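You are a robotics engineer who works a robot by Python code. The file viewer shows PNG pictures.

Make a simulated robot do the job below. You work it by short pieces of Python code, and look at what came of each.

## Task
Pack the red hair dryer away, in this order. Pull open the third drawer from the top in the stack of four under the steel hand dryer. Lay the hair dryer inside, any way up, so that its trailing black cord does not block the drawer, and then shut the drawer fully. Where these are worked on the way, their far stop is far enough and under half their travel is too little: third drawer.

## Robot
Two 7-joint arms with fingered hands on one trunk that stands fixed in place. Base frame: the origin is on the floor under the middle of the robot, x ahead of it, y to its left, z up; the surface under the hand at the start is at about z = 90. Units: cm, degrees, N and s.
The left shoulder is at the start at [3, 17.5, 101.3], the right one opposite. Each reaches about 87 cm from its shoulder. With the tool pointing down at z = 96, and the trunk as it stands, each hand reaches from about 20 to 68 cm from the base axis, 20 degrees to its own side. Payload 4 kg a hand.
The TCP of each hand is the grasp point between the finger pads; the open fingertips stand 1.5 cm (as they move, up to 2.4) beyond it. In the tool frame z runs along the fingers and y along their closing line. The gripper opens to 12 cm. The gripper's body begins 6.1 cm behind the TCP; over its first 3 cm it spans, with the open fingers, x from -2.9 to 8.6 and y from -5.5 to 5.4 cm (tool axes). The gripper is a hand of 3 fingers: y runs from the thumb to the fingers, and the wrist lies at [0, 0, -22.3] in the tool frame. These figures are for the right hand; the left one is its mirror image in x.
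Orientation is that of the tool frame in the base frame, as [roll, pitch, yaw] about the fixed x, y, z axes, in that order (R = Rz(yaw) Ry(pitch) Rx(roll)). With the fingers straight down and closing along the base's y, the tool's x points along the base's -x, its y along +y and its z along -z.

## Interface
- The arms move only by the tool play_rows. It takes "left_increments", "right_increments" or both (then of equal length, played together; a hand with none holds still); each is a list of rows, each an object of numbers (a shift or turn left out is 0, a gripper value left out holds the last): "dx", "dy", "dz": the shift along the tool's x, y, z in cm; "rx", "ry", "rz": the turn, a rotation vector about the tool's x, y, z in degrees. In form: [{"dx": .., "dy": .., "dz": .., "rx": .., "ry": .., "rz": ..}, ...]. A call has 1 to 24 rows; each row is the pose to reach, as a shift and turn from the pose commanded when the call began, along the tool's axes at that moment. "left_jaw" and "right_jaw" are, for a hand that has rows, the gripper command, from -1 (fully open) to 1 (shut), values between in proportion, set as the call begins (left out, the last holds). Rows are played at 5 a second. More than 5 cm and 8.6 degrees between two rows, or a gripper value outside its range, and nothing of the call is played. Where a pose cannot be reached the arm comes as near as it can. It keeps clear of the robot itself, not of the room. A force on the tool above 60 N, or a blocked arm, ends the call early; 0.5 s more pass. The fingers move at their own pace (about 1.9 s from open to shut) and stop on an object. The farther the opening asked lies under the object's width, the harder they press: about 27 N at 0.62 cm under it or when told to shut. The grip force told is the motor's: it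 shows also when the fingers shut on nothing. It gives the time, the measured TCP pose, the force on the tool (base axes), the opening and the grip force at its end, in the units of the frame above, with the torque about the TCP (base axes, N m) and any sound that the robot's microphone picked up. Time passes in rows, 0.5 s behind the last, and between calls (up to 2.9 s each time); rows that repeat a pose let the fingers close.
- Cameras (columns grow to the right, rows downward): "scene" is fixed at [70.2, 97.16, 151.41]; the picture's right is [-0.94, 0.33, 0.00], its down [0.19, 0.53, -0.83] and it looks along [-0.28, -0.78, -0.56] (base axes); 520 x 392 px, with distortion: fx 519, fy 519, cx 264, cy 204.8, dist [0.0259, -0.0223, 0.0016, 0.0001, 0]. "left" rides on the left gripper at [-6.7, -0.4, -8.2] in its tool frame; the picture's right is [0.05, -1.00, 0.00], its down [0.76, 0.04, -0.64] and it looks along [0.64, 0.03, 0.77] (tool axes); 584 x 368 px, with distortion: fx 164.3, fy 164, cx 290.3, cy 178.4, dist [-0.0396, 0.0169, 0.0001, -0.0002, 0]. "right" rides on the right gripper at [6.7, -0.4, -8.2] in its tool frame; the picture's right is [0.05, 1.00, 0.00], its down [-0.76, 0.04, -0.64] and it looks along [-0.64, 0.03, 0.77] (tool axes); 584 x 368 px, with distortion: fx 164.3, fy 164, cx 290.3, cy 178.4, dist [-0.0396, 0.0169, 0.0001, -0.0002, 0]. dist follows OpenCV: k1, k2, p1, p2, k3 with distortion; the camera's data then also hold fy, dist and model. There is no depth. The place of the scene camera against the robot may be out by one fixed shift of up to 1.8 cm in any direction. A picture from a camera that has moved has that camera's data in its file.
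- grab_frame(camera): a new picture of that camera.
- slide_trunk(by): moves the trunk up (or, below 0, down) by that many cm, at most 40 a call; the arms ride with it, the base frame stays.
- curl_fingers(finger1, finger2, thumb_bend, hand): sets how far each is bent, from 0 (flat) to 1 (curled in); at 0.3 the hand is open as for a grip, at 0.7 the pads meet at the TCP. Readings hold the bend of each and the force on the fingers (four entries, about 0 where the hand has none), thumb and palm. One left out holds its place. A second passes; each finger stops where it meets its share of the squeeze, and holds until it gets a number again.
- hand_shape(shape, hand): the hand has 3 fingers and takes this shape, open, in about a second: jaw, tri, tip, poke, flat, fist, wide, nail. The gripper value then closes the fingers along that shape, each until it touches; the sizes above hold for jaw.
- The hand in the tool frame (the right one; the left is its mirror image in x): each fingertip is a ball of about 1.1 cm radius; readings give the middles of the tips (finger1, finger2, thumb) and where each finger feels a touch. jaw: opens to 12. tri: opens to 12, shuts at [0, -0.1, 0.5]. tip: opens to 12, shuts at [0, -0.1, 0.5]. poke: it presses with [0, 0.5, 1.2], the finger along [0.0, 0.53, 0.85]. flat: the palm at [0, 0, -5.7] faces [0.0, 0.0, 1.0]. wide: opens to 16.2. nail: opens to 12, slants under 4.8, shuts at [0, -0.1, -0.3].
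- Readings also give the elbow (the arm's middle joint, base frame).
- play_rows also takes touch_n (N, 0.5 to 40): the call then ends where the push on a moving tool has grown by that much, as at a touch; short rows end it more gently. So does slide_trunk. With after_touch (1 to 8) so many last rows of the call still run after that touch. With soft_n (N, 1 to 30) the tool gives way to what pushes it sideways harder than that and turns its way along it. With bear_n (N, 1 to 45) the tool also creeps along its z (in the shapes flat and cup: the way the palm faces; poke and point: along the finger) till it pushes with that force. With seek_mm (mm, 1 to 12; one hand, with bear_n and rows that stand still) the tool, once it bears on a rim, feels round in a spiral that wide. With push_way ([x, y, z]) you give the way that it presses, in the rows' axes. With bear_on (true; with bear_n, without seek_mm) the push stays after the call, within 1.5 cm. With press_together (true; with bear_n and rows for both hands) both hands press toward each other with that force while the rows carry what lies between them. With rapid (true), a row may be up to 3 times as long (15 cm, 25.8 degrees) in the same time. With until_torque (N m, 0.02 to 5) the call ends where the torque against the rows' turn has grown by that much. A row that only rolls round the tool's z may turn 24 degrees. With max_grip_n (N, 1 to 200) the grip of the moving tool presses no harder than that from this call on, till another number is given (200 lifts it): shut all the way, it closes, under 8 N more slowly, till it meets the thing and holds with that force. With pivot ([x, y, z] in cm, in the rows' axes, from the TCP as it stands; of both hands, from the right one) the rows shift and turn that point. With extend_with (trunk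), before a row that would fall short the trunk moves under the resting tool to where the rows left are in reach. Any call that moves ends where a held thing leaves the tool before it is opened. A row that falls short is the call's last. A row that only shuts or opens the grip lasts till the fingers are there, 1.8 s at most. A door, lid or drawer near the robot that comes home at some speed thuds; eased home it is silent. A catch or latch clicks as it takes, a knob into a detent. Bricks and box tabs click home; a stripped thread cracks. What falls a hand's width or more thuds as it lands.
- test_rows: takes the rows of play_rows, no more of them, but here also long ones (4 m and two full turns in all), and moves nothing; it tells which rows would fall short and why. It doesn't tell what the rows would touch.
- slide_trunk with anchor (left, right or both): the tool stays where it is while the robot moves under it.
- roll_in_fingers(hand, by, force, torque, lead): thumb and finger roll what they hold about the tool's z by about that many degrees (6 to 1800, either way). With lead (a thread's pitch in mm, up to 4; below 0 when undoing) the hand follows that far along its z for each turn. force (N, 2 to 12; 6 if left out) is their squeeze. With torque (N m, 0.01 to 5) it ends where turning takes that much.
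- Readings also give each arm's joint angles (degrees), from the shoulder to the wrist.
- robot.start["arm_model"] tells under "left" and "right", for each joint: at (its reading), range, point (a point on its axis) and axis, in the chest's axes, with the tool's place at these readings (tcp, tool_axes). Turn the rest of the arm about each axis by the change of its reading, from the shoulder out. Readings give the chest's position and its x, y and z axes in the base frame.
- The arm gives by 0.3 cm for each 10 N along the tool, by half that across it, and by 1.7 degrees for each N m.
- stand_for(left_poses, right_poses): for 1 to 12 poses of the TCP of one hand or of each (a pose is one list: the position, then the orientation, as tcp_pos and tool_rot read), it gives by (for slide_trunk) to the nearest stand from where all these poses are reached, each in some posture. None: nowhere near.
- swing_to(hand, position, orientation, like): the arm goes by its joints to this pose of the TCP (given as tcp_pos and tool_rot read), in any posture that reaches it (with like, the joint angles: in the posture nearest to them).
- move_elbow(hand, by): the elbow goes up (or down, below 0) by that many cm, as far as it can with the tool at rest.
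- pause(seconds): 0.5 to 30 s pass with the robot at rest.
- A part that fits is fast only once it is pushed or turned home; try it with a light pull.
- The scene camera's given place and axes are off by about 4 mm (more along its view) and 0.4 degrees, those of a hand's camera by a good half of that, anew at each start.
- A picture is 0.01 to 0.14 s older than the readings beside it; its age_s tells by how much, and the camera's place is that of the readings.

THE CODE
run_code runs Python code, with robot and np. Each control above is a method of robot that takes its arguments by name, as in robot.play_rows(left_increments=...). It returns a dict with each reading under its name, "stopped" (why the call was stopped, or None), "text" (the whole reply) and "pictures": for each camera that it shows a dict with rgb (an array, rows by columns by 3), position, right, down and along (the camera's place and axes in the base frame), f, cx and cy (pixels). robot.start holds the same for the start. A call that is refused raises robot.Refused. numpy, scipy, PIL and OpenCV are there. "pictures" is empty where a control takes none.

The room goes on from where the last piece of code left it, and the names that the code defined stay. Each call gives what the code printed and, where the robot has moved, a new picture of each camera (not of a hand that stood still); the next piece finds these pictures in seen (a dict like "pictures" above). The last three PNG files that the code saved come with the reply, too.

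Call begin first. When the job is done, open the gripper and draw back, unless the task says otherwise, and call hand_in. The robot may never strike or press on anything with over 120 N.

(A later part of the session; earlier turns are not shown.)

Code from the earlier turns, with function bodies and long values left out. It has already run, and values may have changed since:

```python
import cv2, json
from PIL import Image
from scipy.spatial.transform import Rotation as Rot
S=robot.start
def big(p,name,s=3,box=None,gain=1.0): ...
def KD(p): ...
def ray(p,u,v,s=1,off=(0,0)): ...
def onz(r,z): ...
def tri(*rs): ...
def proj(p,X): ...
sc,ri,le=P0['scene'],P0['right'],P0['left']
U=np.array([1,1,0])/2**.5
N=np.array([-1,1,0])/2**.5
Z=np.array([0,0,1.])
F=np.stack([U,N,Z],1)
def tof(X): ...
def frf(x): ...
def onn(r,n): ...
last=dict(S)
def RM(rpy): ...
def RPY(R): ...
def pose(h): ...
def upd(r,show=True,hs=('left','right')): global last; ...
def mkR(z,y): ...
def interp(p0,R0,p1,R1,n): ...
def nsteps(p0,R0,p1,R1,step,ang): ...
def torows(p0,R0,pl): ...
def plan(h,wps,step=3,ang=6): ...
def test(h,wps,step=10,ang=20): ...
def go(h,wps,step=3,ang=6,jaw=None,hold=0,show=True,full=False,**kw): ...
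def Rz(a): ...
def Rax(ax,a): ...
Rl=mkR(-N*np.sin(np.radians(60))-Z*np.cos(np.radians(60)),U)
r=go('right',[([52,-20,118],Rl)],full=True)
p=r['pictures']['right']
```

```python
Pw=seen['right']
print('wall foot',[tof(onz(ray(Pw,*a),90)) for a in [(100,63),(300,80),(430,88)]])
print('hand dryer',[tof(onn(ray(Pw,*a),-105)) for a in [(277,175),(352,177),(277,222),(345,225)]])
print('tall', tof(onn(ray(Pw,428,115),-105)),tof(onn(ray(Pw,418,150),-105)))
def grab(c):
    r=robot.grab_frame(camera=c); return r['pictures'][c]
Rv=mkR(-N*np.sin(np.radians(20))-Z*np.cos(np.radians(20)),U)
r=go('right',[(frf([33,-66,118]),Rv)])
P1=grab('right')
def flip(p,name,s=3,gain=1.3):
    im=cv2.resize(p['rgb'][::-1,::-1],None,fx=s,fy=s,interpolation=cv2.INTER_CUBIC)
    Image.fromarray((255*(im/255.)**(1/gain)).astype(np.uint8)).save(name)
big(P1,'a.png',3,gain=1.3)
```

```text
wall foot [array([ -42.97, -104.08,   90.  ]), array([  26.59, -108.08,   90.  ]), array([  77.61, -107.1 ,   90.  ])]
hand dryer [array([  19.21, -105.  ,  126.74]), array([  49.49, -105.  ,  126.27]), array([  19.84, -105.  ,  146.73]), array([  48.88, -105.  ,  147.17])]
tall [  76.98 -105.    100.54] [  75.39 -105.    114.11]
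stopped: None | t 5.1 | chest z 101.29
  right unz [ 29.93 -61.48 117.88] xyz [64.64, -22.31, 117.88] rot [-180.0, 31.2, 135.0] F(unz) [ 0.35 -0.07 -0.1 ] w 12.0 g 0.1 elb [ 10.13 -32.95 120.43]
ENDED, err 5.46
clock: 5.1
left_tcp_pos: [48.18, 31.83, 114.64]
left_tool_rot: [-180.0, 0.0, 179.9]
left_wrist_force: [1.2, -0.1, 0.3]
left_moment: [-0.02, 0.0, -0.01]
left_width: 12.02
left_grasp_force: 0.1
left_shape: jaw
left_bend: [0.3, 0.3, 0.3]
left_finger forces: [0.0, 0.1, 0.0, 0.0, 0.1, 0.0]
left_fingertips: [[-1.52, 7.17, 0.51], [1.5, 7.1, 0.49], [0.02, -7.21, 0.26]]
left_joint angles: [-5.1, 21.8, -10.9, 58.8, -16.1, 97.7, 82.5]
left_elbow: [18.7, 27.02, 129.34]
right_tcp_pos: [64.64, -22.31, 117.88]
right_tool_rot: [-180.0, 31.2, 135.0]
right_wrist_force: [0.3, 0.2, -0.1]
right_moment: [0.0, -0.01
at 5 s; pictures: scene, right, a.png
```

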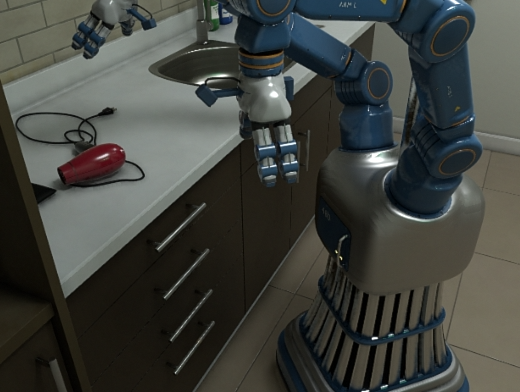

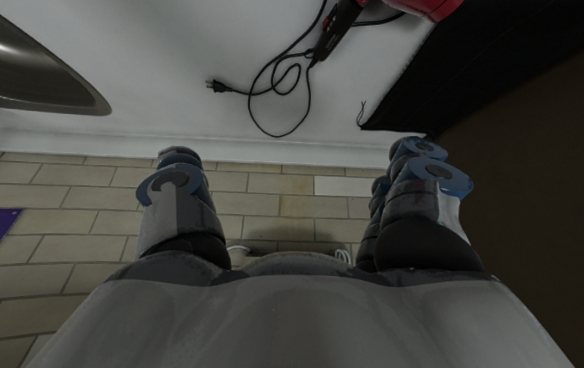

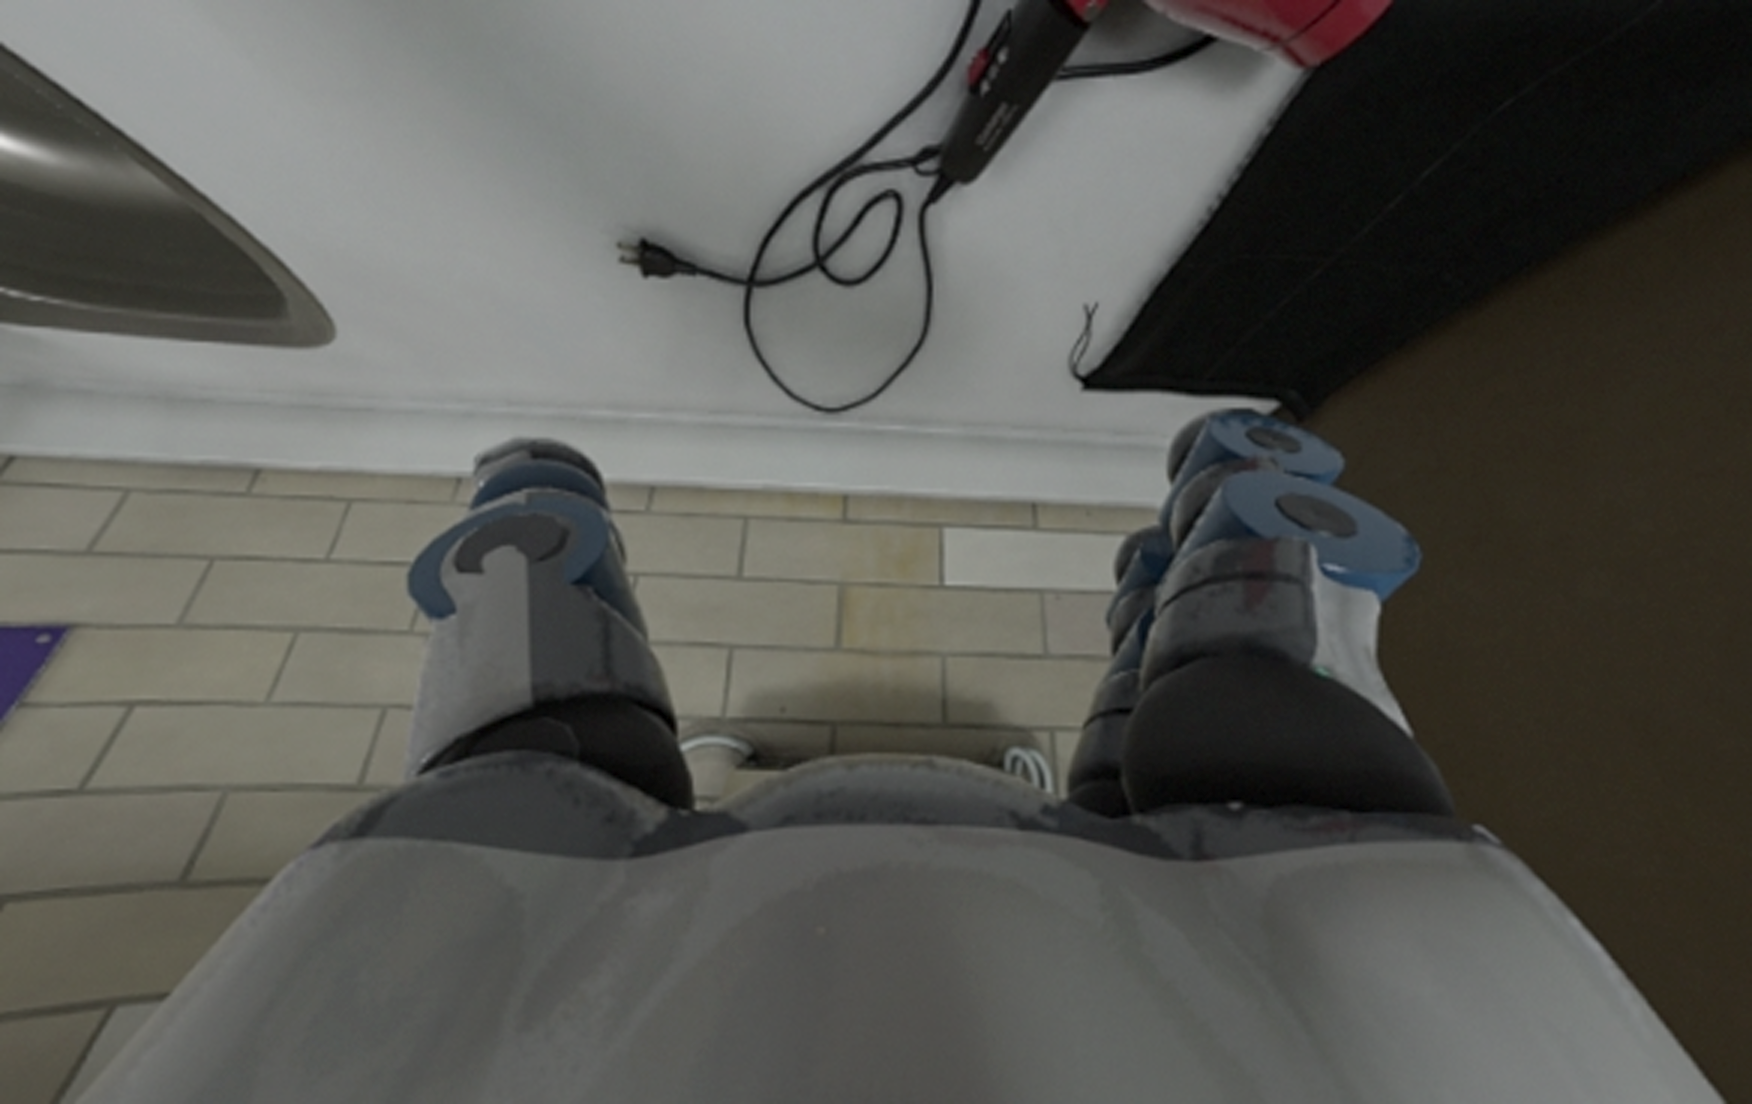

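```python
Rv=mkR(-N*np.sin(np.radians(8))-Z*np.cos(np.radians(8)),U)
r=go('right',[(frf([28,-50,115]),Rv)])
P2=grab('right')
def topmap(p,name,z,ur,nr,s=14,gain=1.3,grid=5):
    us=np.arange(ur[1],ur[0],-1/s);ns=np.arange(nr[0],nr[1],1/s)
    uu,nn=np.meshgrid(us,ns)
    X=frf(np.stack([uu.ravel(),nn.ravel(),np.full(uu.size,z)],1))-p['position']
    x=X@p['right'];y=X@p['down'];w=X@p['along'];bad=w<1e-3;w=np.maximum(w,1e-3)
    x/=w;y/=w;k1,k2,p1,p2,k3=p['dist'];r2=x*x+y*y;c=1+k1*r2+k2*r2**2
    xd=x*c+2*p1*x*y+p2*(r2+2*x*x);yd=y*c+p1*(r2+2*y*y)+2*p2*x*y
    mu=(p['f']*xd+p['cx']);mv=(p['fy']*yd+p['cy']);mu[bad|(r2>6)]=-10
    im=cv2.remap(p['rgb'],mu.reshape(uu.shape).astype(np.float32),mv.reshape(uu.shape).astype(np.float32),cv2.INTER_CUBIC)
    im=np.ascontiguousarray((255*(im/255.)**(1/gain)).astype(np.uint8));ov=im.copy()
    for u in range(int(np.ceil(ur[0]/grid))*grid,int(ur[1])+1,grid):
        c=int((ur[1]-u)*s);cv2.line(ov,(c,0),(c,im.shape[0]),(0,255,255),1);cv2.putText(im,str(u),(c+2,12),0,.45,(255,255,0),1);cv2.putText(ov,str(u),(c+2,12),0,.45,(255,255,0),1)
    for n in range(int(np.ceil(nr[0]/grid))*grid,int(nr[1])+1,grid):
        c=int((n-nr[0])*s);cv2.line(ov,(0,c),(im.shape[1],c),(0,255,255),1);cv2.putText(im,str(n),(2,c-2),0,.45,(255,255,0),1);cv2.putText(ov,str(n),(2,c-2),0,.45,(255,255,0),1)
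    im=cv2.addWeighted(im,.8,ov,.2,0)
    Image.fromarray(im).save(name)
big(P2,'a.png',3,gain=1.3)
topmap(P2,'b.png',90.3,(0,78),(-105,-38),16)
```

```text
stopped: None | t 6.2 | chest z 101.28
  right unz [ 28.04 -50.08 115.02] xyz [55.24, -15.58, 115.02] rot [180.0, 8.1, 134.8] F(unz) [-1.2   0.49  0.5 ] w 12.0 g 0.0 elb [  3.13 -32.11 126.35]
at 6 s; pictures: scene, right, a.png, b.png
```

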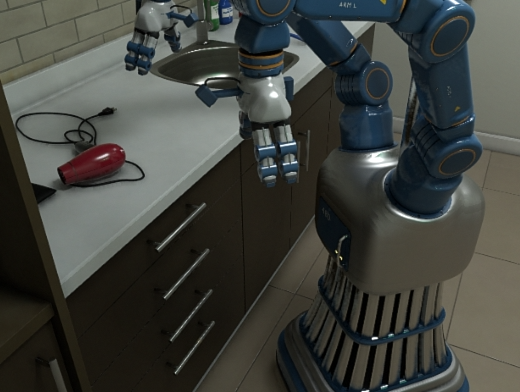

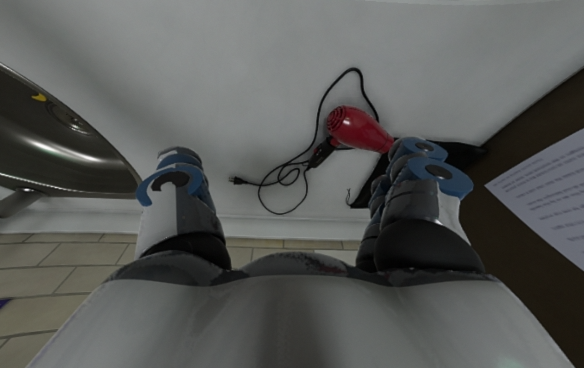

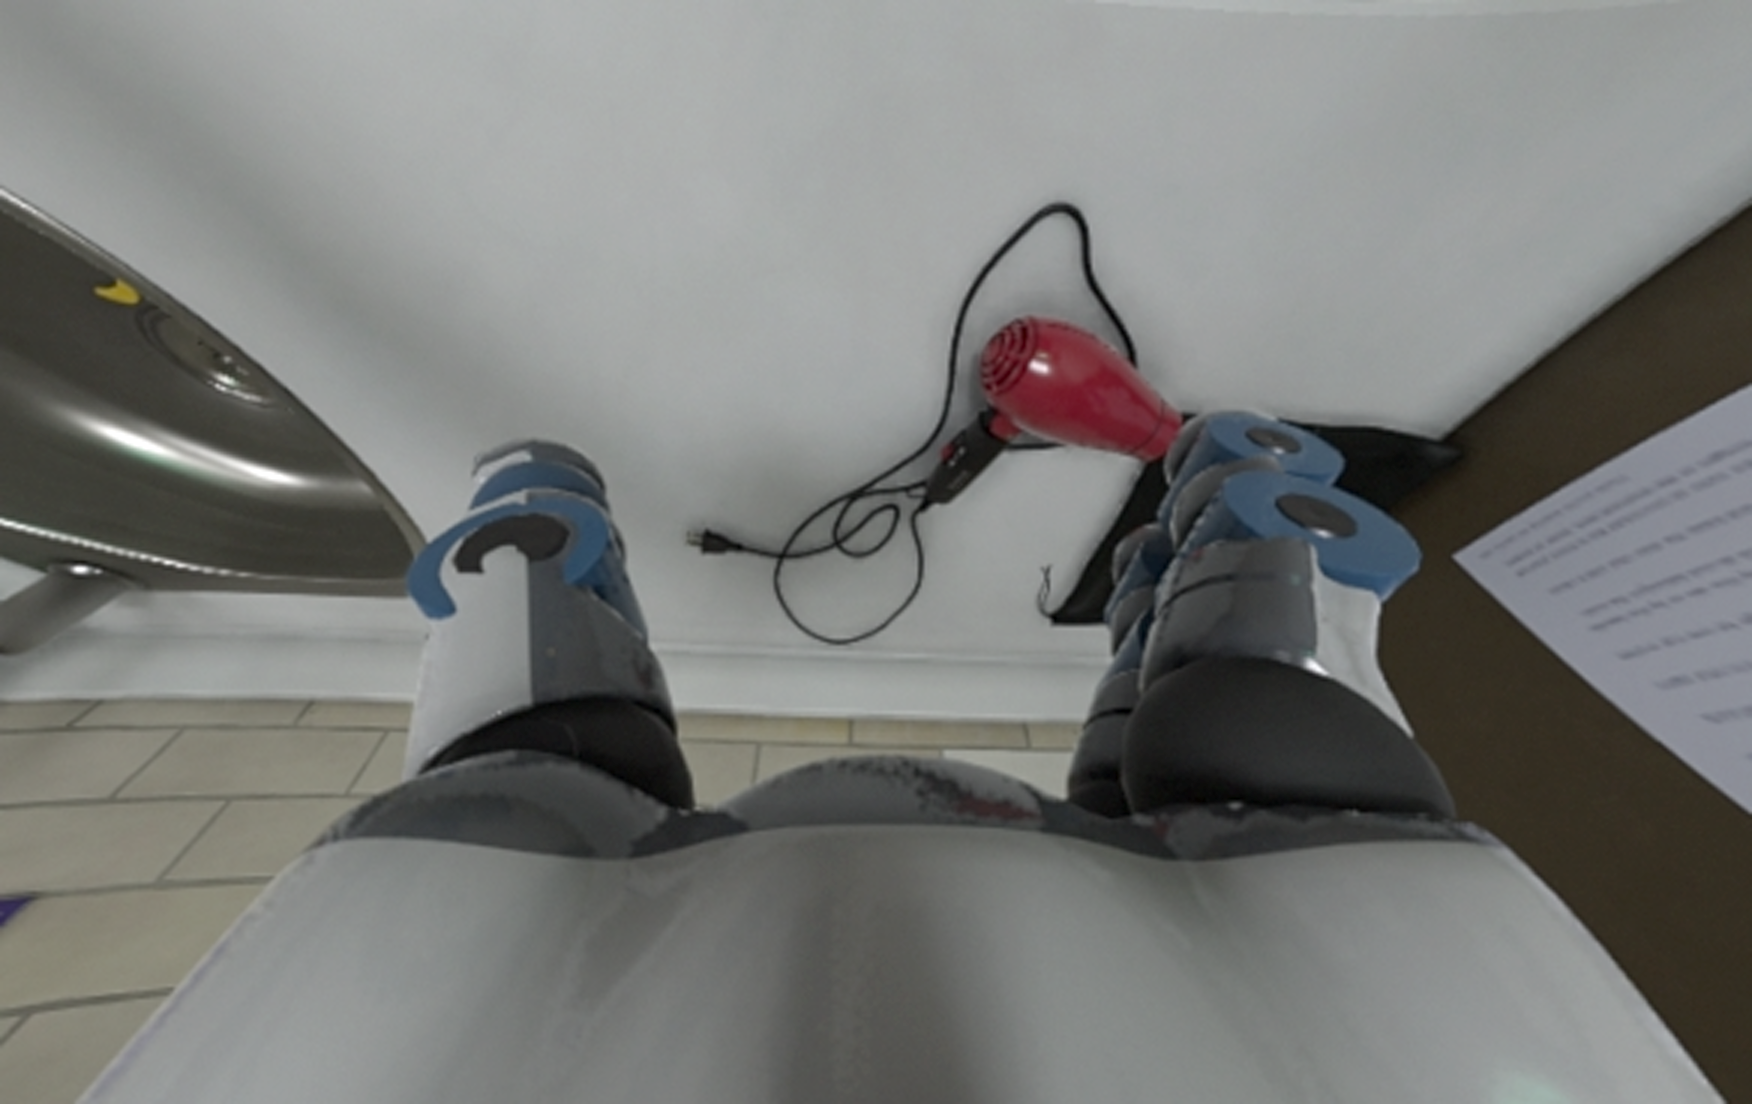

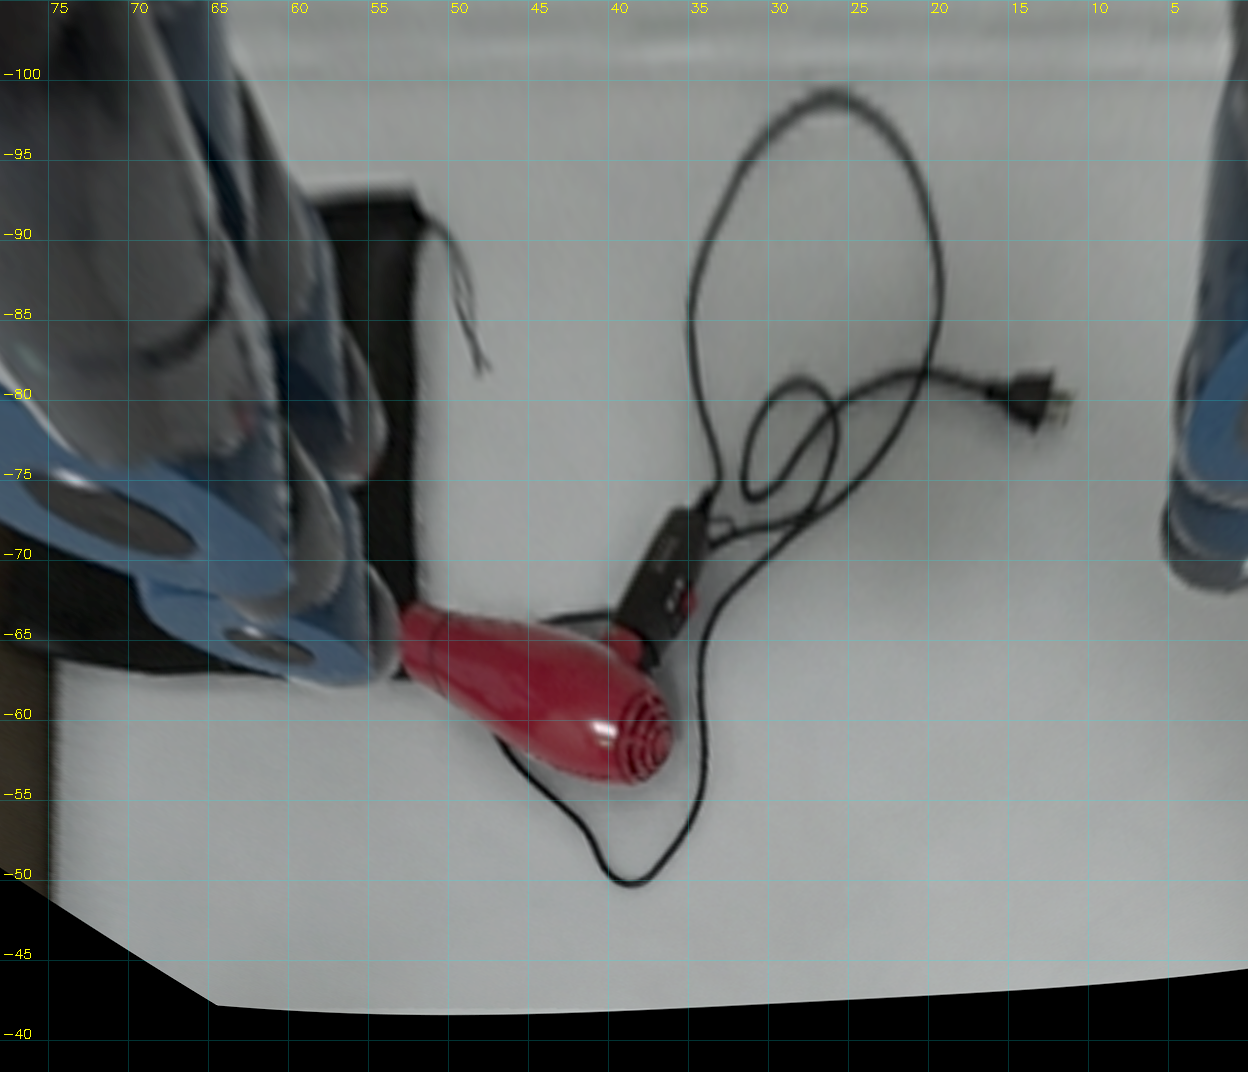

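```python
print('ring FL',tri(ray(sc,1075,1018,3),ray(le,985,420,3)))
print('ring FR',tri(ray(sc,963,850,3),ray(le,1125,408,3)))
print('low ring FR',tri(ray(sc,908,965,3),ray(le,1115,345,3)))
print('panel', tri(ray(sc,1040,812,3),ray(le,1050,460,3)), tri(ray(sc,1050,700,3),ray(le,1075,512,3)))
def Rh(t,up=1): 
    z=-N*np.cos(np.radians(t))-Z*np.sin(np.radians(t)); return mkR(z,Z*up)
for up in (1,-1):
  for t in (15,25,35):
    print(up,t,robot.stand_for(left_poses=[list(frf([37,n,48.5]))+RPY(Rh(t,up)) for n in (-42,-30,-18)])['text'])
```

```text
ring FL (array([12.84, 13.38, 40.61]), [0.44, 0.44])
ring FR (array([ 11.82, -13.68,  37.12]), [0.03, 0.03])
low ring FR (array([ 15.44, -19.02,  15.34]), [0.43, 0.43])
panel (array([16.2 ,  7.94, 61.57]), [0.13, 0.13]) (array([16.64,  8.41, 74.3 ]), [0.03, 0.03])
1 15 by: 0.0
1 25 by: 0.0
1 35 by: 0.0
-1 15 by: 0.0
-1 25 by: 0.0
-1 35 by: 0.0
at 6 s; pictures: scene
```

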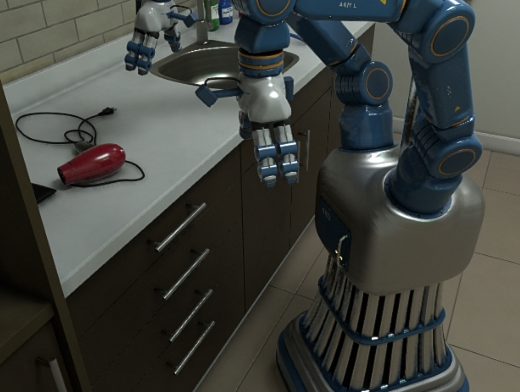

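```python
for up in (1,-1):
    Rm=mkR(-Z,-N*up)
    r=test('left',[(frf([50,0,90]),Rm),(frf([40,-22,62]),Rh(30,up)),(frf([37,-42,48.5]),Rh(30,up)),(frf([37,-17,48.5]),Rh(30,up))],step=15,ang=25)
```

```text
every row is in reach
left fingertips at the last pose, as now bent (base frame): [[40.1, 10.3, 54.4], [42.2, 12.4, 54.4], [36.0, 16.5, 42.1]]
every row is in reach
left fingertips at the last pose, as now bent (base frame): [[37.2, 17.4, 42.1], [35.1, 15.3, 42.1], [41.1, 11.4, 54.6]]
at 6 s; pictures: scene
```

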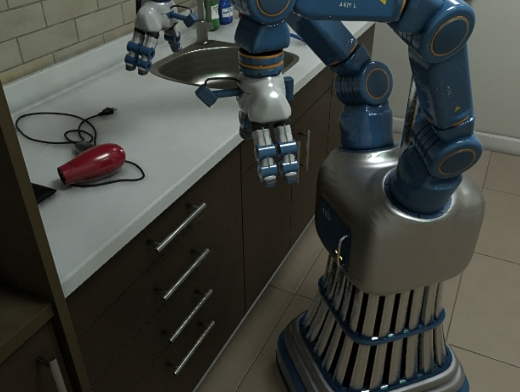

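```python
RH=Rh(30,-1)
r=go('left',[(frf([50,0,90]),mkR(-Z,N)),(frf([40,-22,62]),RH)],step=3.5,ang=6,jaw=0.2)
PL1=grab('left')
r=go('left',[(frf([37.5,-30,55]),RH)],step=2)
PL2=grab('left');big(PL2,'a.png',3,gain=1.6);print(last['left_joint angles'],last['left_fingertips'])
```

```text
stopped: None | t 10.5 | chest z 101.27
  left unz [ 40.02 -22.01  61.93] xyz [43.86, 12.74, 61.93] rot [-120.1, 0.1, -134.9] F(unz) [ 0.49 -0.64 -1.1 ] w 4.85 g 0.0 elb [41.94 24.47 88.27]
stopped: None | t 12.2 | chest z 101.27
  left unz [ 37.54 -30.17  54.99] xyz [47.88, 5.21, 54.99] rot [-120.0, 0.2, -134.9] F(unz) [ 0.49 -0.07  0.2 ] w 4.85 g 0.0 elb [40.24 16.47 80.84]
[68.1, 105.8, 44.1, 99.3, -10.1, -12.1, 61.3] [[-1.5, 3.45, 0.49], [1.51, 3.33, 0.49], [0.09, -3.59, 0.25]]
at 12 s; pictures: scene, left, a.png
```

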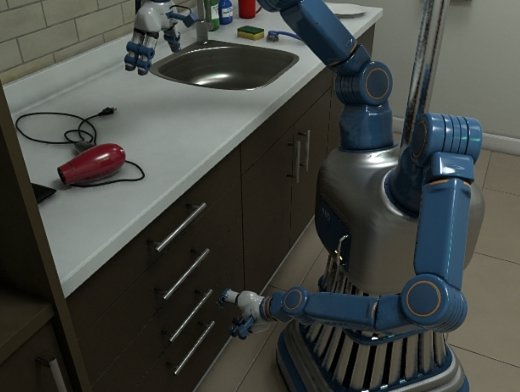

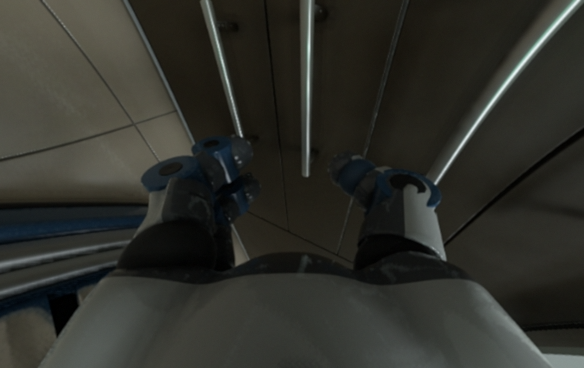

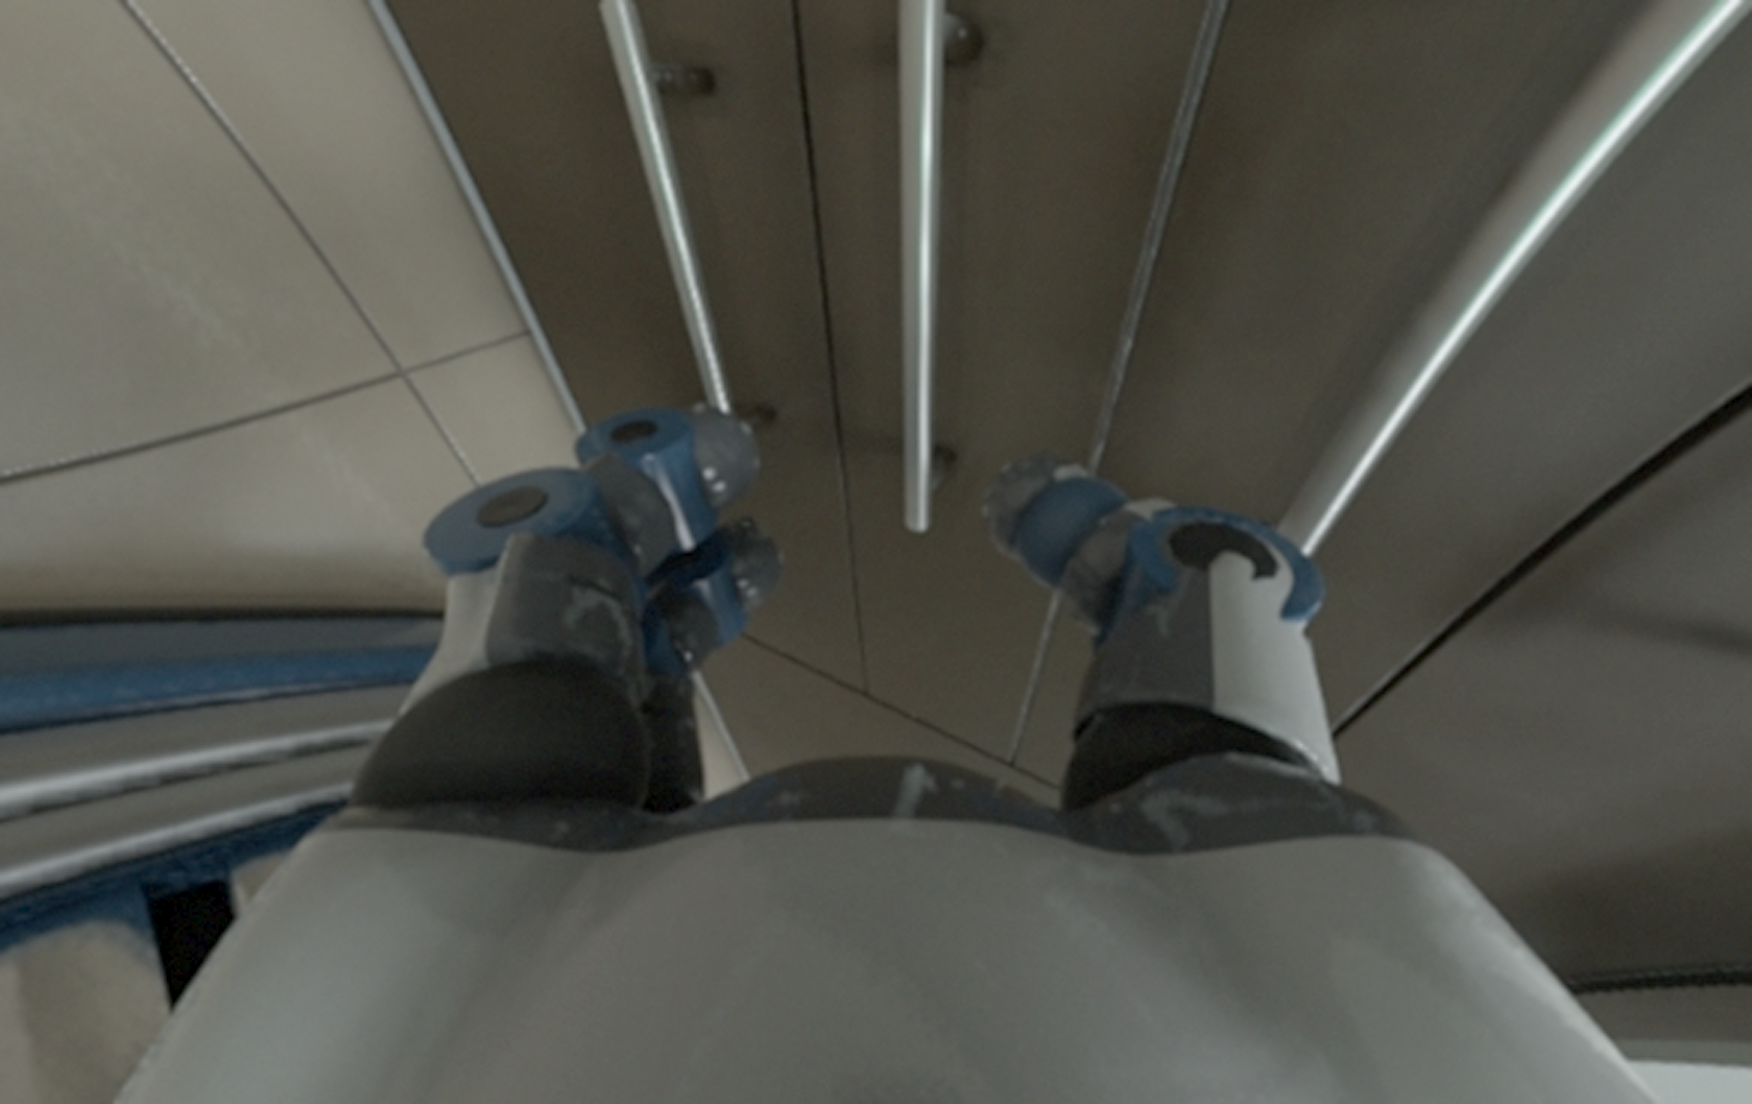

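```python
x,e=tri(ray(PL2,917,522,3),ray(le,1213,177,3));print('end',tof(x),e)
x,e=tri(ray(PL2,917,522,3),ray(le,1213,177,3),ray(sc,632,872,3));print('end',tof(x),e)
x,e=tri(ray(PL2,942,458,3),ray(le,1238,132,3));print('foot',tof(x),e)
print([tof(onn(ray(PL2,*a,3),-41.5)) for a in [(917,522),(921,20),(1320,530),(1730,5),(620,5),(715,400)]])
print([tof(onn(ray(PL2,*a,3),-45.3)) for a in [(797,10),(866,690),(1215,10),(1012,762),(958,38),(942,458)]])
r=go('left',[(frf([37.5,-33,59]),RH)],step=2)
PL3=grab('left');big(PL3,'a.png',3,gain=1.6)
```

```text
end [ 28.44 -40.75  51.2 ] [0.36, 0.36]
end [ 28.65 -40.54  51.04] [0.39, 0.53, 0.54]
foot [ 30.24 -44.47  50.9 ] [0.21, 0.21]
[array([ 28.27, -41.5 ,  50.89]), array([ 46.65, -41.5 ,  50.96]), array([ 33.16, -41.5 ,  65.93]), array([ 44.57, -41.5 ,  65.89]), array([ 48.34, -41.5 ,  38.74]), array([ 32.74, -41.5 ,  38.1 ])]
[array([ 47.98, -45.3 ,  43.94]), array([  2.26, -45.3 ,  43.71]), array([ 46.31, -45.3 ,  58.17]), array([  1.78, -45.3 ,  58.27]), array([ 46.58, -45.3 ,  50.54]), array([ 29.95, -45.3 ,  50.56])]
stopped: None | t 13.1 | chest z 101.27
  left unz [ 37.65 -32.97  58.98] xyz [49.93, 3.31, 58.98] rot [-120.0, -0.3, -135.1] F(unz) [-0.64  0.64 -0.2 ] w 4.85 g 0.0 elb [42.7  13.66 83.52]
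at 13 s; pictures: scene, left, a.png
```

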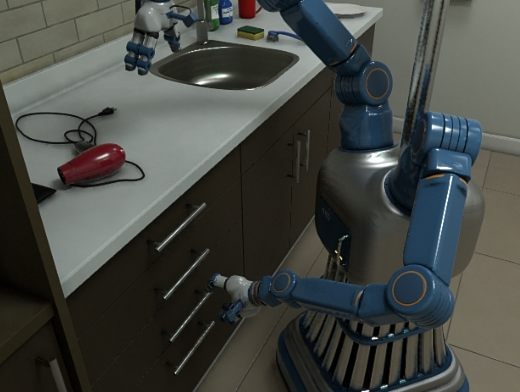

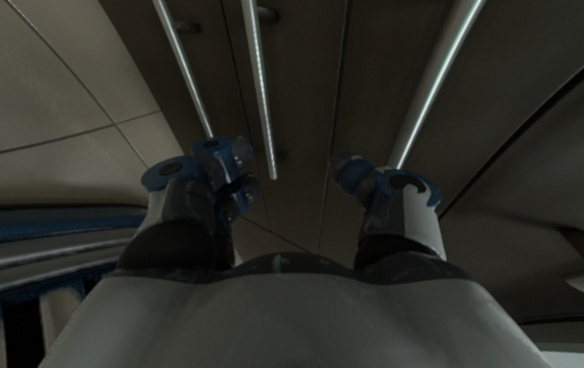

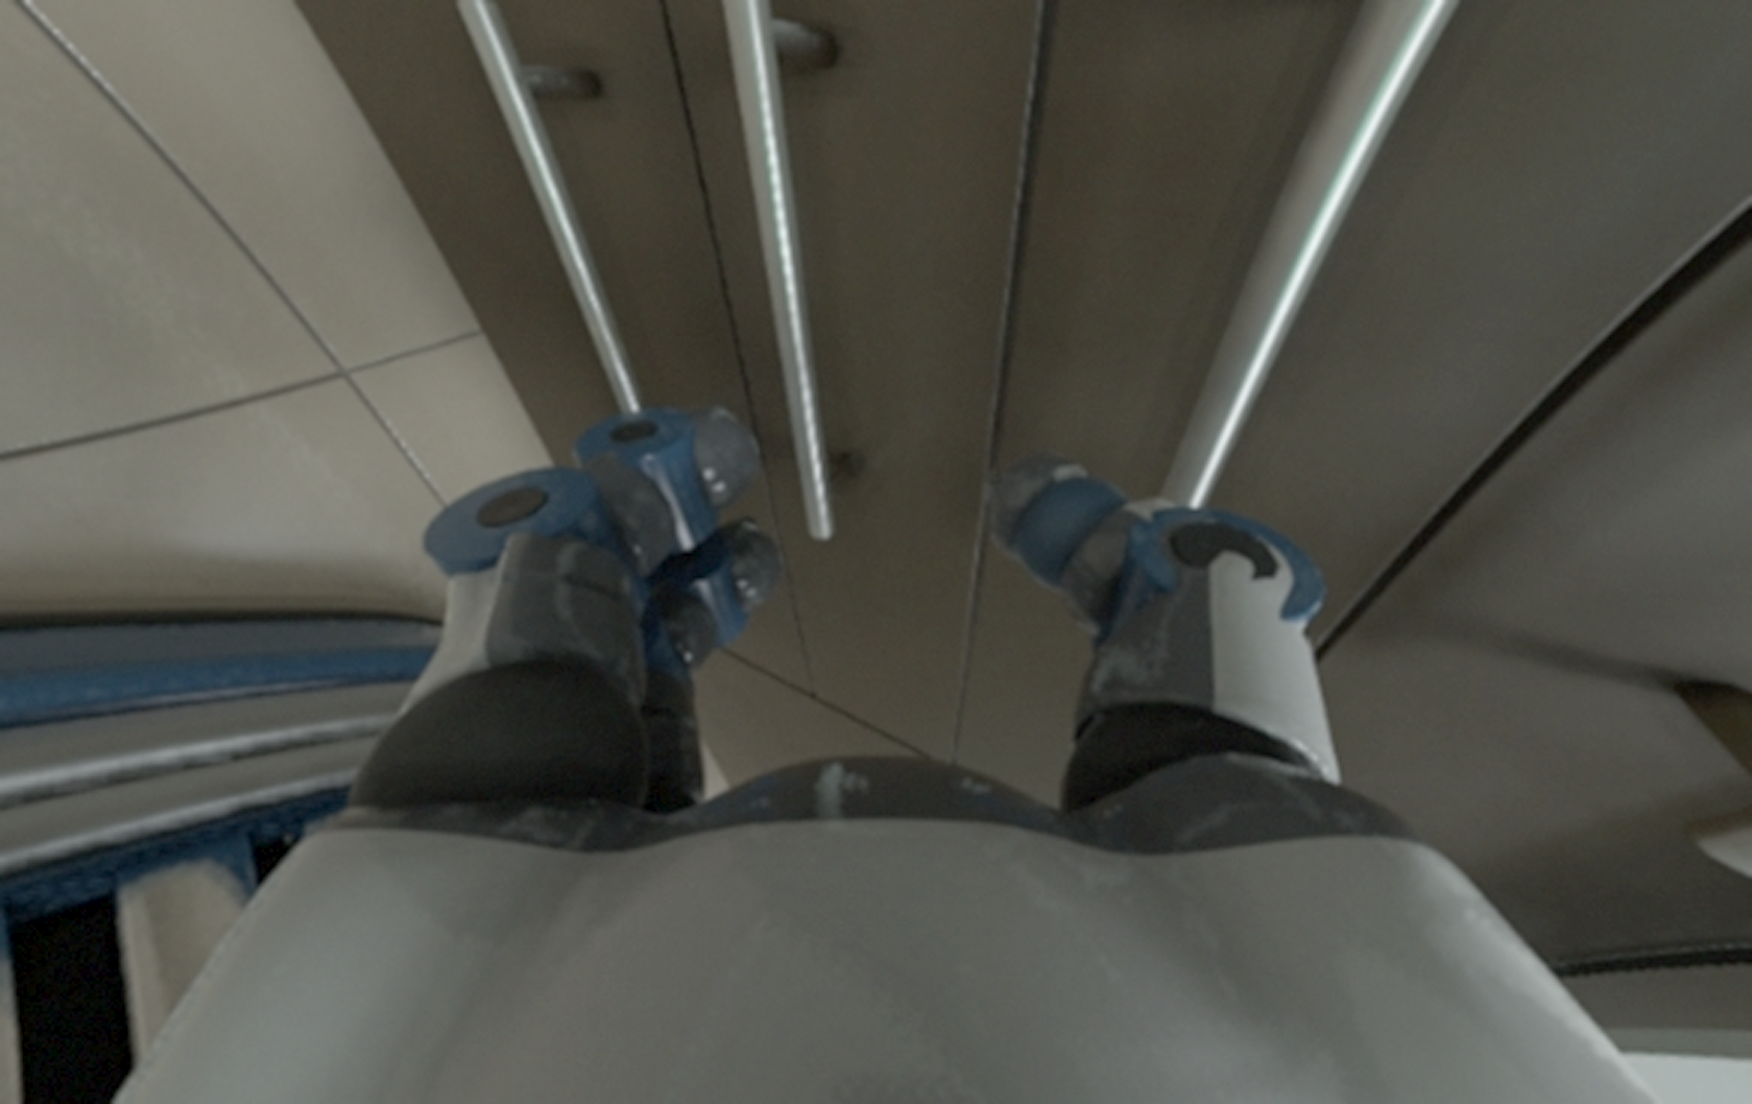

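```python
x,e=tri(ray(PL2,917,522,3),ray(le,1213,177,3),ray(PL3,821,532,3));print('end',tof(x),e)
x,e=tri(ray(PL2,917,522,3),ray(PL3,821,532,3));print('end',tof(x),e)
x,e=tri(ray(PL2,962,38,3),ray(PL3,815,46,3));print('foot',tof(x),e)
x,e=tri(ray(PL2,866,690,3),ray(PL3,815,694,3));print('corner lo',tof(x),e)
r=go('left',[(frf([38.5,-33,55.5]),RH)],step=2)
r=upd(robot.slide_trunk(by=6,anchor='left'))
test('left',[(frf([38.5,-42,50.5]),RH),(frf([38.5,-15,50.5]),RH)])
```

```text
end [ 28.46 -40.8   51.12] [0.31, 0.42, 0.13]
end [ 29.18 -40.35  51.45] [0.07, 0.07]
foot [ 46.38 -43.62  51.37] [0.01, 0.01]
corner lo [  3.59 -44.49  44.31] [0.13, 0.13]
stopped: None | t 13.9 | chest z 101.27
  left unz [ 38.33 -32.97  55.55] xyz [50.42, 3.79, 55.55] rot [-119.8, -0.3, -135.2] F(unz) [-0.64 -0.07  0.7 ] w 4.85 g 0.1 elb [40.94 13.46 81.26]
stopped: None | t 15.6 | chest z 107.34
  left unz [ 38.39 -33.    55.61] xyz [50.48, 3.81, 55.61] rot [-119.9, -0.3, -135.2] F(unz) [-0.21 -0.07  0.4 ] w 4.85 g 0.0 elb [37.53 12.38 83.32]
  right unz [ 28.17 -50.06 120.94] xyz [55.32, -15.48, 120.94] rot [179.8, 8.1, 134.8] F(unz) [-0.57 -0.28  0.1 ] w 12.0 g 0.1 elb [  2.95 -32.75 132.26]
every row is in reach
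left fingertips at the last pose, as now bent (base frame): [[38.0, 18.6, 47.3], [35.9, 16.5, 47.3], [39.3, 15.1, 53.5]]
at 16 s; pictures: scene, right, left
```

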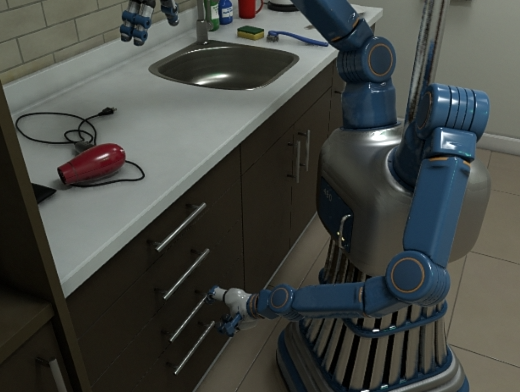

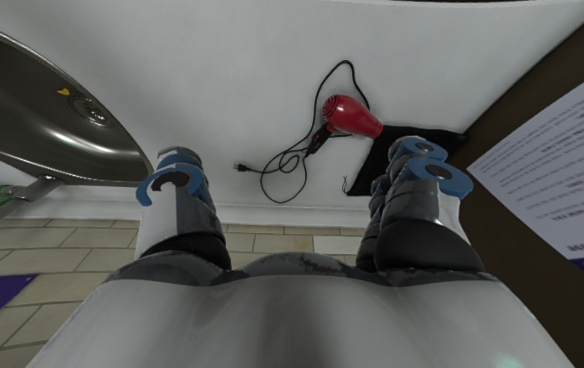

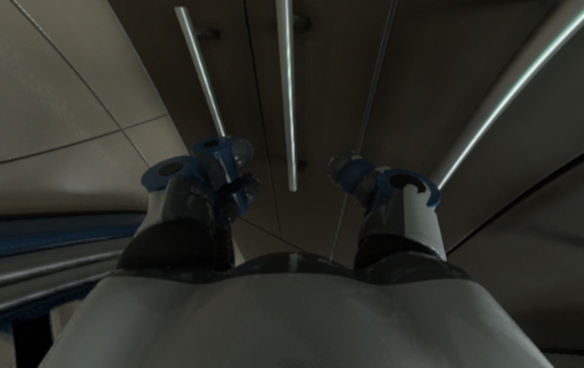

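```python
RH=Rh(20,-1);zt=RH[:,2]
bar=frf([38.5,-40.5,51.3])
test('left',[(bar-5*zt,RH),(bar+1*zt,RH),(bar+26*N,RH)])
r=go('left',[(bar-5*zt,RH)],step=2,ang=3,jaw=0.45,hold=2)
PL4=grab('left')
r=go('left',[(bar-2.5*zt,RH)],step=1,touch_n=4)
PL5=grab('left');big(PL5,'a.png',3,gain=1.6)
print([tof(onn(ray(PL5,*a),-40.5)) for a in [(290,20),(290,200)]])
```

```text
left hand would fall short: row 2 (row 2: joint 2, 7 at its end (1 is at the shoulder); short by 2.1 cm and 0.0 degrees; another posture of the arm reaches the last pose; with extend_with the robot looks for a place from which the rows are in reach)
left fingertips at the last pose, as now bent (base frame): [[38.0, 18.5, 48.0], [35.9, 16.4, 47.9], [38.5, 15.9, 54.6]]
stopped: None | t 18.4 | chest z 107.39
  left unz [ 38.51 -35.78  53.  ] xyz [52.53, 1.93, 53.0] rot [-109.9, 0.2, -134.9] F(unz) [-0.49 -0.21  0.2 ] w 3.4 g 0.2 elb [39.56  0.66 87.09]
stopped: None | t 19.8 | chest z 107.38
  left unz [ 38.54 -38.08  52.36] xyz [54.18, 0.33, 52.36] rot [-109.9, 0.3, -135.0] F(unz) [ 0.85  0.57 -0.9 ] w 3.39 g 0.1 elb [38.01 -1.15 86.45]
[array([ 46.05, -40.5 ,  51.99]), array([ 33.29, -40.5 ,  51.17])]
at 20 s; pictures: scene, left, a.png
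```

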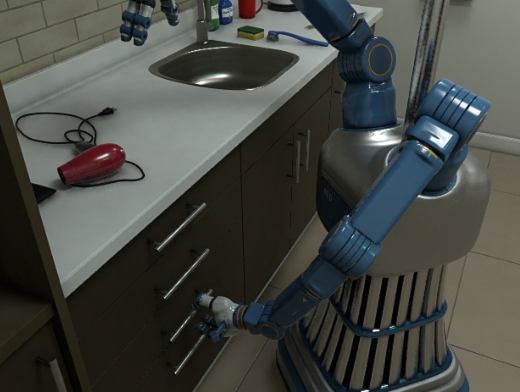

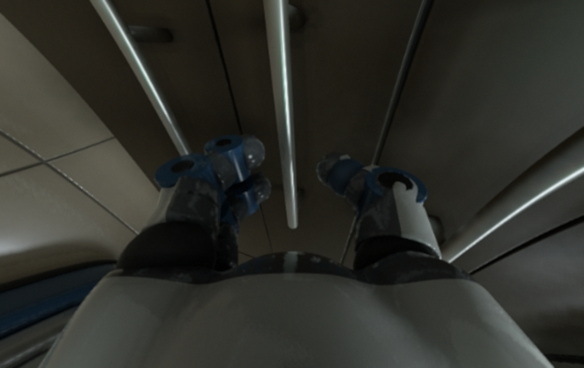

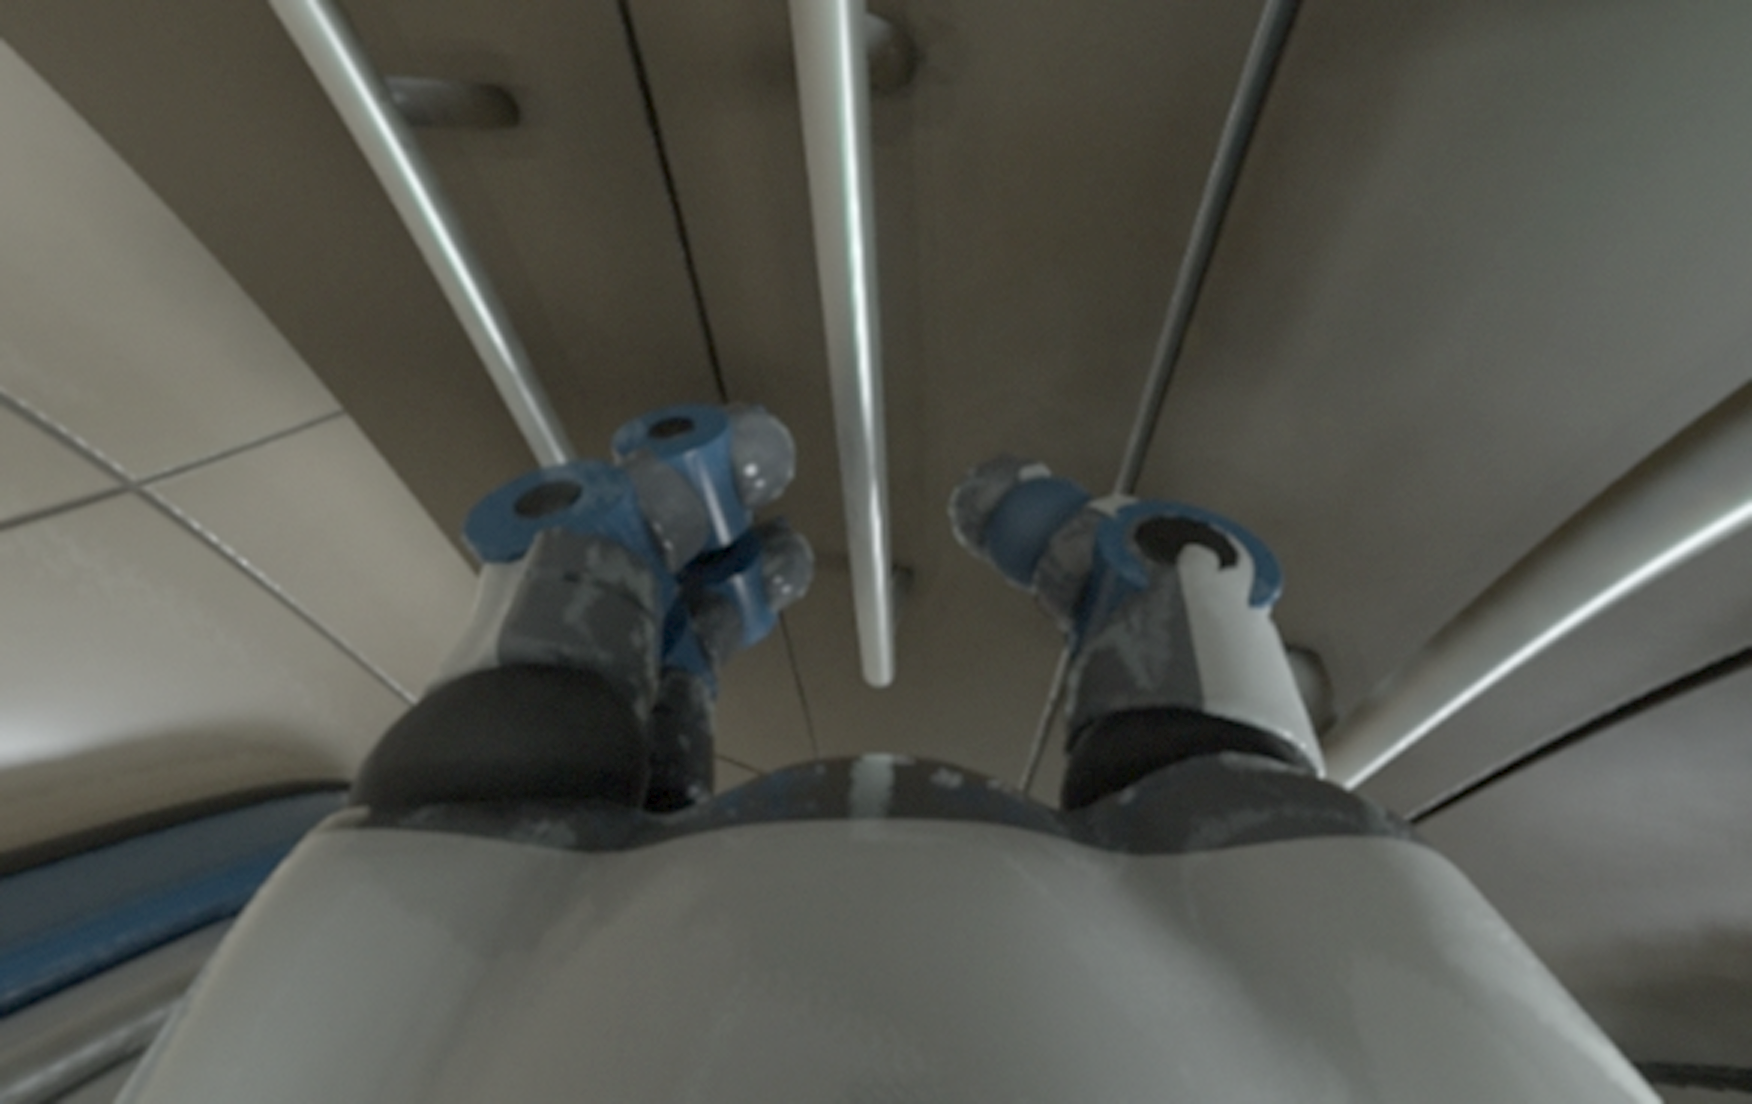

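```python
print(last['left_joint angles'])
r=upd(robot.slide_trunk(by=-4,anchor='left'));print(last['left_joint angles'])
bar=frf([38.5,-40.5,51.35])
test('left',[(bar+1.2*zt,RH),(bar+26*N,RH)],step=3)
```

```text
[33.3, 114.3, 17.8, 56.1, -84.8, -39.6, 170.8]
stopped: None | t 21.1 | chest z 103.52
  left unz [ 38.54 -38.06  52.33] xyz [54.17, 0.34, 52.33] rot [-110.0, 0.1, -134.8] F(unz) [-0.49 -0.35 -0.3 ] w 3.39 g 0.0 elb [40.55 -0.08 85.33]
  right unz [ 28.16 -50.08 116.94] xyz [55.32, -15.5, 116.94] rot [179.9, 8.1, 135.0] F(unz) [-0.99  0.71  0.3 ] w 12.0 g 0.1 elb [  2.67 -32.76 128.61]
[35.5, 107.3, 20.4, 68.8, -78.2, -37.1, 161.2]
every row is in reach
left fingertips at the last pose, as now bent (base frame): [[38.2, 18.4, 48.6], [36.1, 16.3, 48.6], [38.4, 16.1, 53.8]]
at 21 s; pictures: scene, right
```

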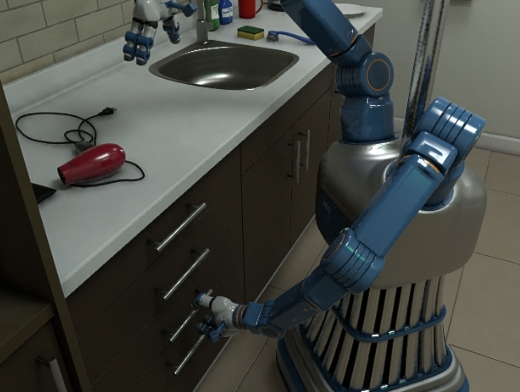

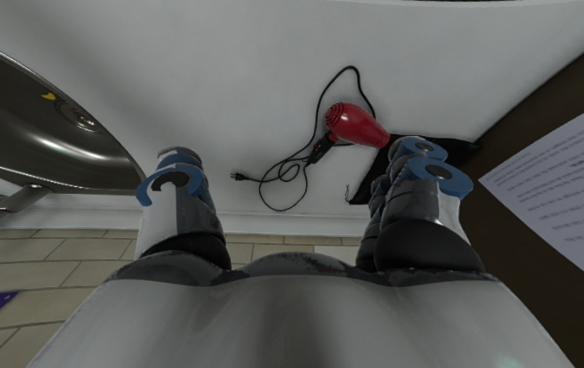

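```python
r=go('left',[(bar+1.0*zt,RH)],step=0.5,touch_n=4)
if r['stopped']:
    print(r['text'])
    r=go('left',[(pose('left')[0]-0.4*zt,RH)])
r=go('left',[(None,RH)],jaw=1,hold=4,full=True)
big(grab('left'),'a.png',3,gain=1.6)
```

```text
stopped: None | t 23.1 | chest z 103.51
  left unz [ 38.45 -41.49  50.9 ] xyz [56.53, -2.15, 50.9] rot [-110.0, 0.2, -134.9] F(unz) [-0.64  0.21 -0.2 ] w 3.39 g 0.0 elb [38.47 -3.1  83.84]
stopped: None | t 24.6 | chest z 103.51
  left unz [ 38.47 -41.5   50.85] xyz [56.55, -2.14, 50.85] rot [-109.9, 0.2, -135.3] F(unz) [-0.57 -0.28  0.2 ] w 0.09 g 0.0 elb [38.08 -3.28 83.93]
clock: 24.6
left_tcp_pos: [56.55, -2.14, 50.85]
left_tool_rot: [-109.9, 0.2, -135.3]
left_wrist_force: [-0.2, -0.6, 0.2]
left_mean force: [-0.27, -0.13, -0.03]
left_moment: [-0.01, -0.03, 0.0]
left_width: 0.09
left_grasp_force: 0.0
left_shape: jaw
left_bend: [0.64, 0.64, 0.7]
left_finger forces: [0.0, 0.0, 0.0, 0.0, 0.8, 0.0]
left_fingertips: [[-1.51, 1.25, 0.74], [1.54, 1.3, 0.8], [-0.05, -1.3, 0.45]]
left_touch: [-, -, [-0.09, -0.39, -0.16]]
left_joint angles: [29.6, 112.5, 20.6, 57.0, -81.8, -36.3, 170.1]
left_elbow: [29.25, 24.61, 83.93]
right_tcp_pos: [55.33, -15.5, 116.91]
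right_tool_rot: [179.9, 8.1, 135.0]
right_wrist_force: [-1.0, 0.0, -0.3]
right_mean force: [-0.16, 0.21, -0.17]
right_moment: [0.02, 0.0, -0.04]
right_width: 12.0
right_grasp_force: 0.0
right_shape: jaw
right_bend: [0.3, 0.3, 0.3]
right_finger forces: [0.0, 0.0, 0.0, 0.1, 0.0, 0.1]
right_fingertips: [[1.46, 7.02, 0.48], [-1.59, 7.06, 0.44], [0.04, -7.18, 0.38]]
right_joint angles: [-10.5, 36.5, 16.5, 47.4, -36.2, 100.5, -27.5]
right_elbow: [25.05, -21.28, 128.61]
left joints allow a turn about the tool's z of: [360.0, 0.0]
trunk travel left (down, up): [-9.5, 44.5]
chest position: [0.15, 0.04, 103.51]
chest axes: [[1.0, 0.0, -0.0004], [0.0, 1.0, 0.0], [0.0004, 0.0, 1.0]]
at 25 s; pictures: scene, left, a.png
```

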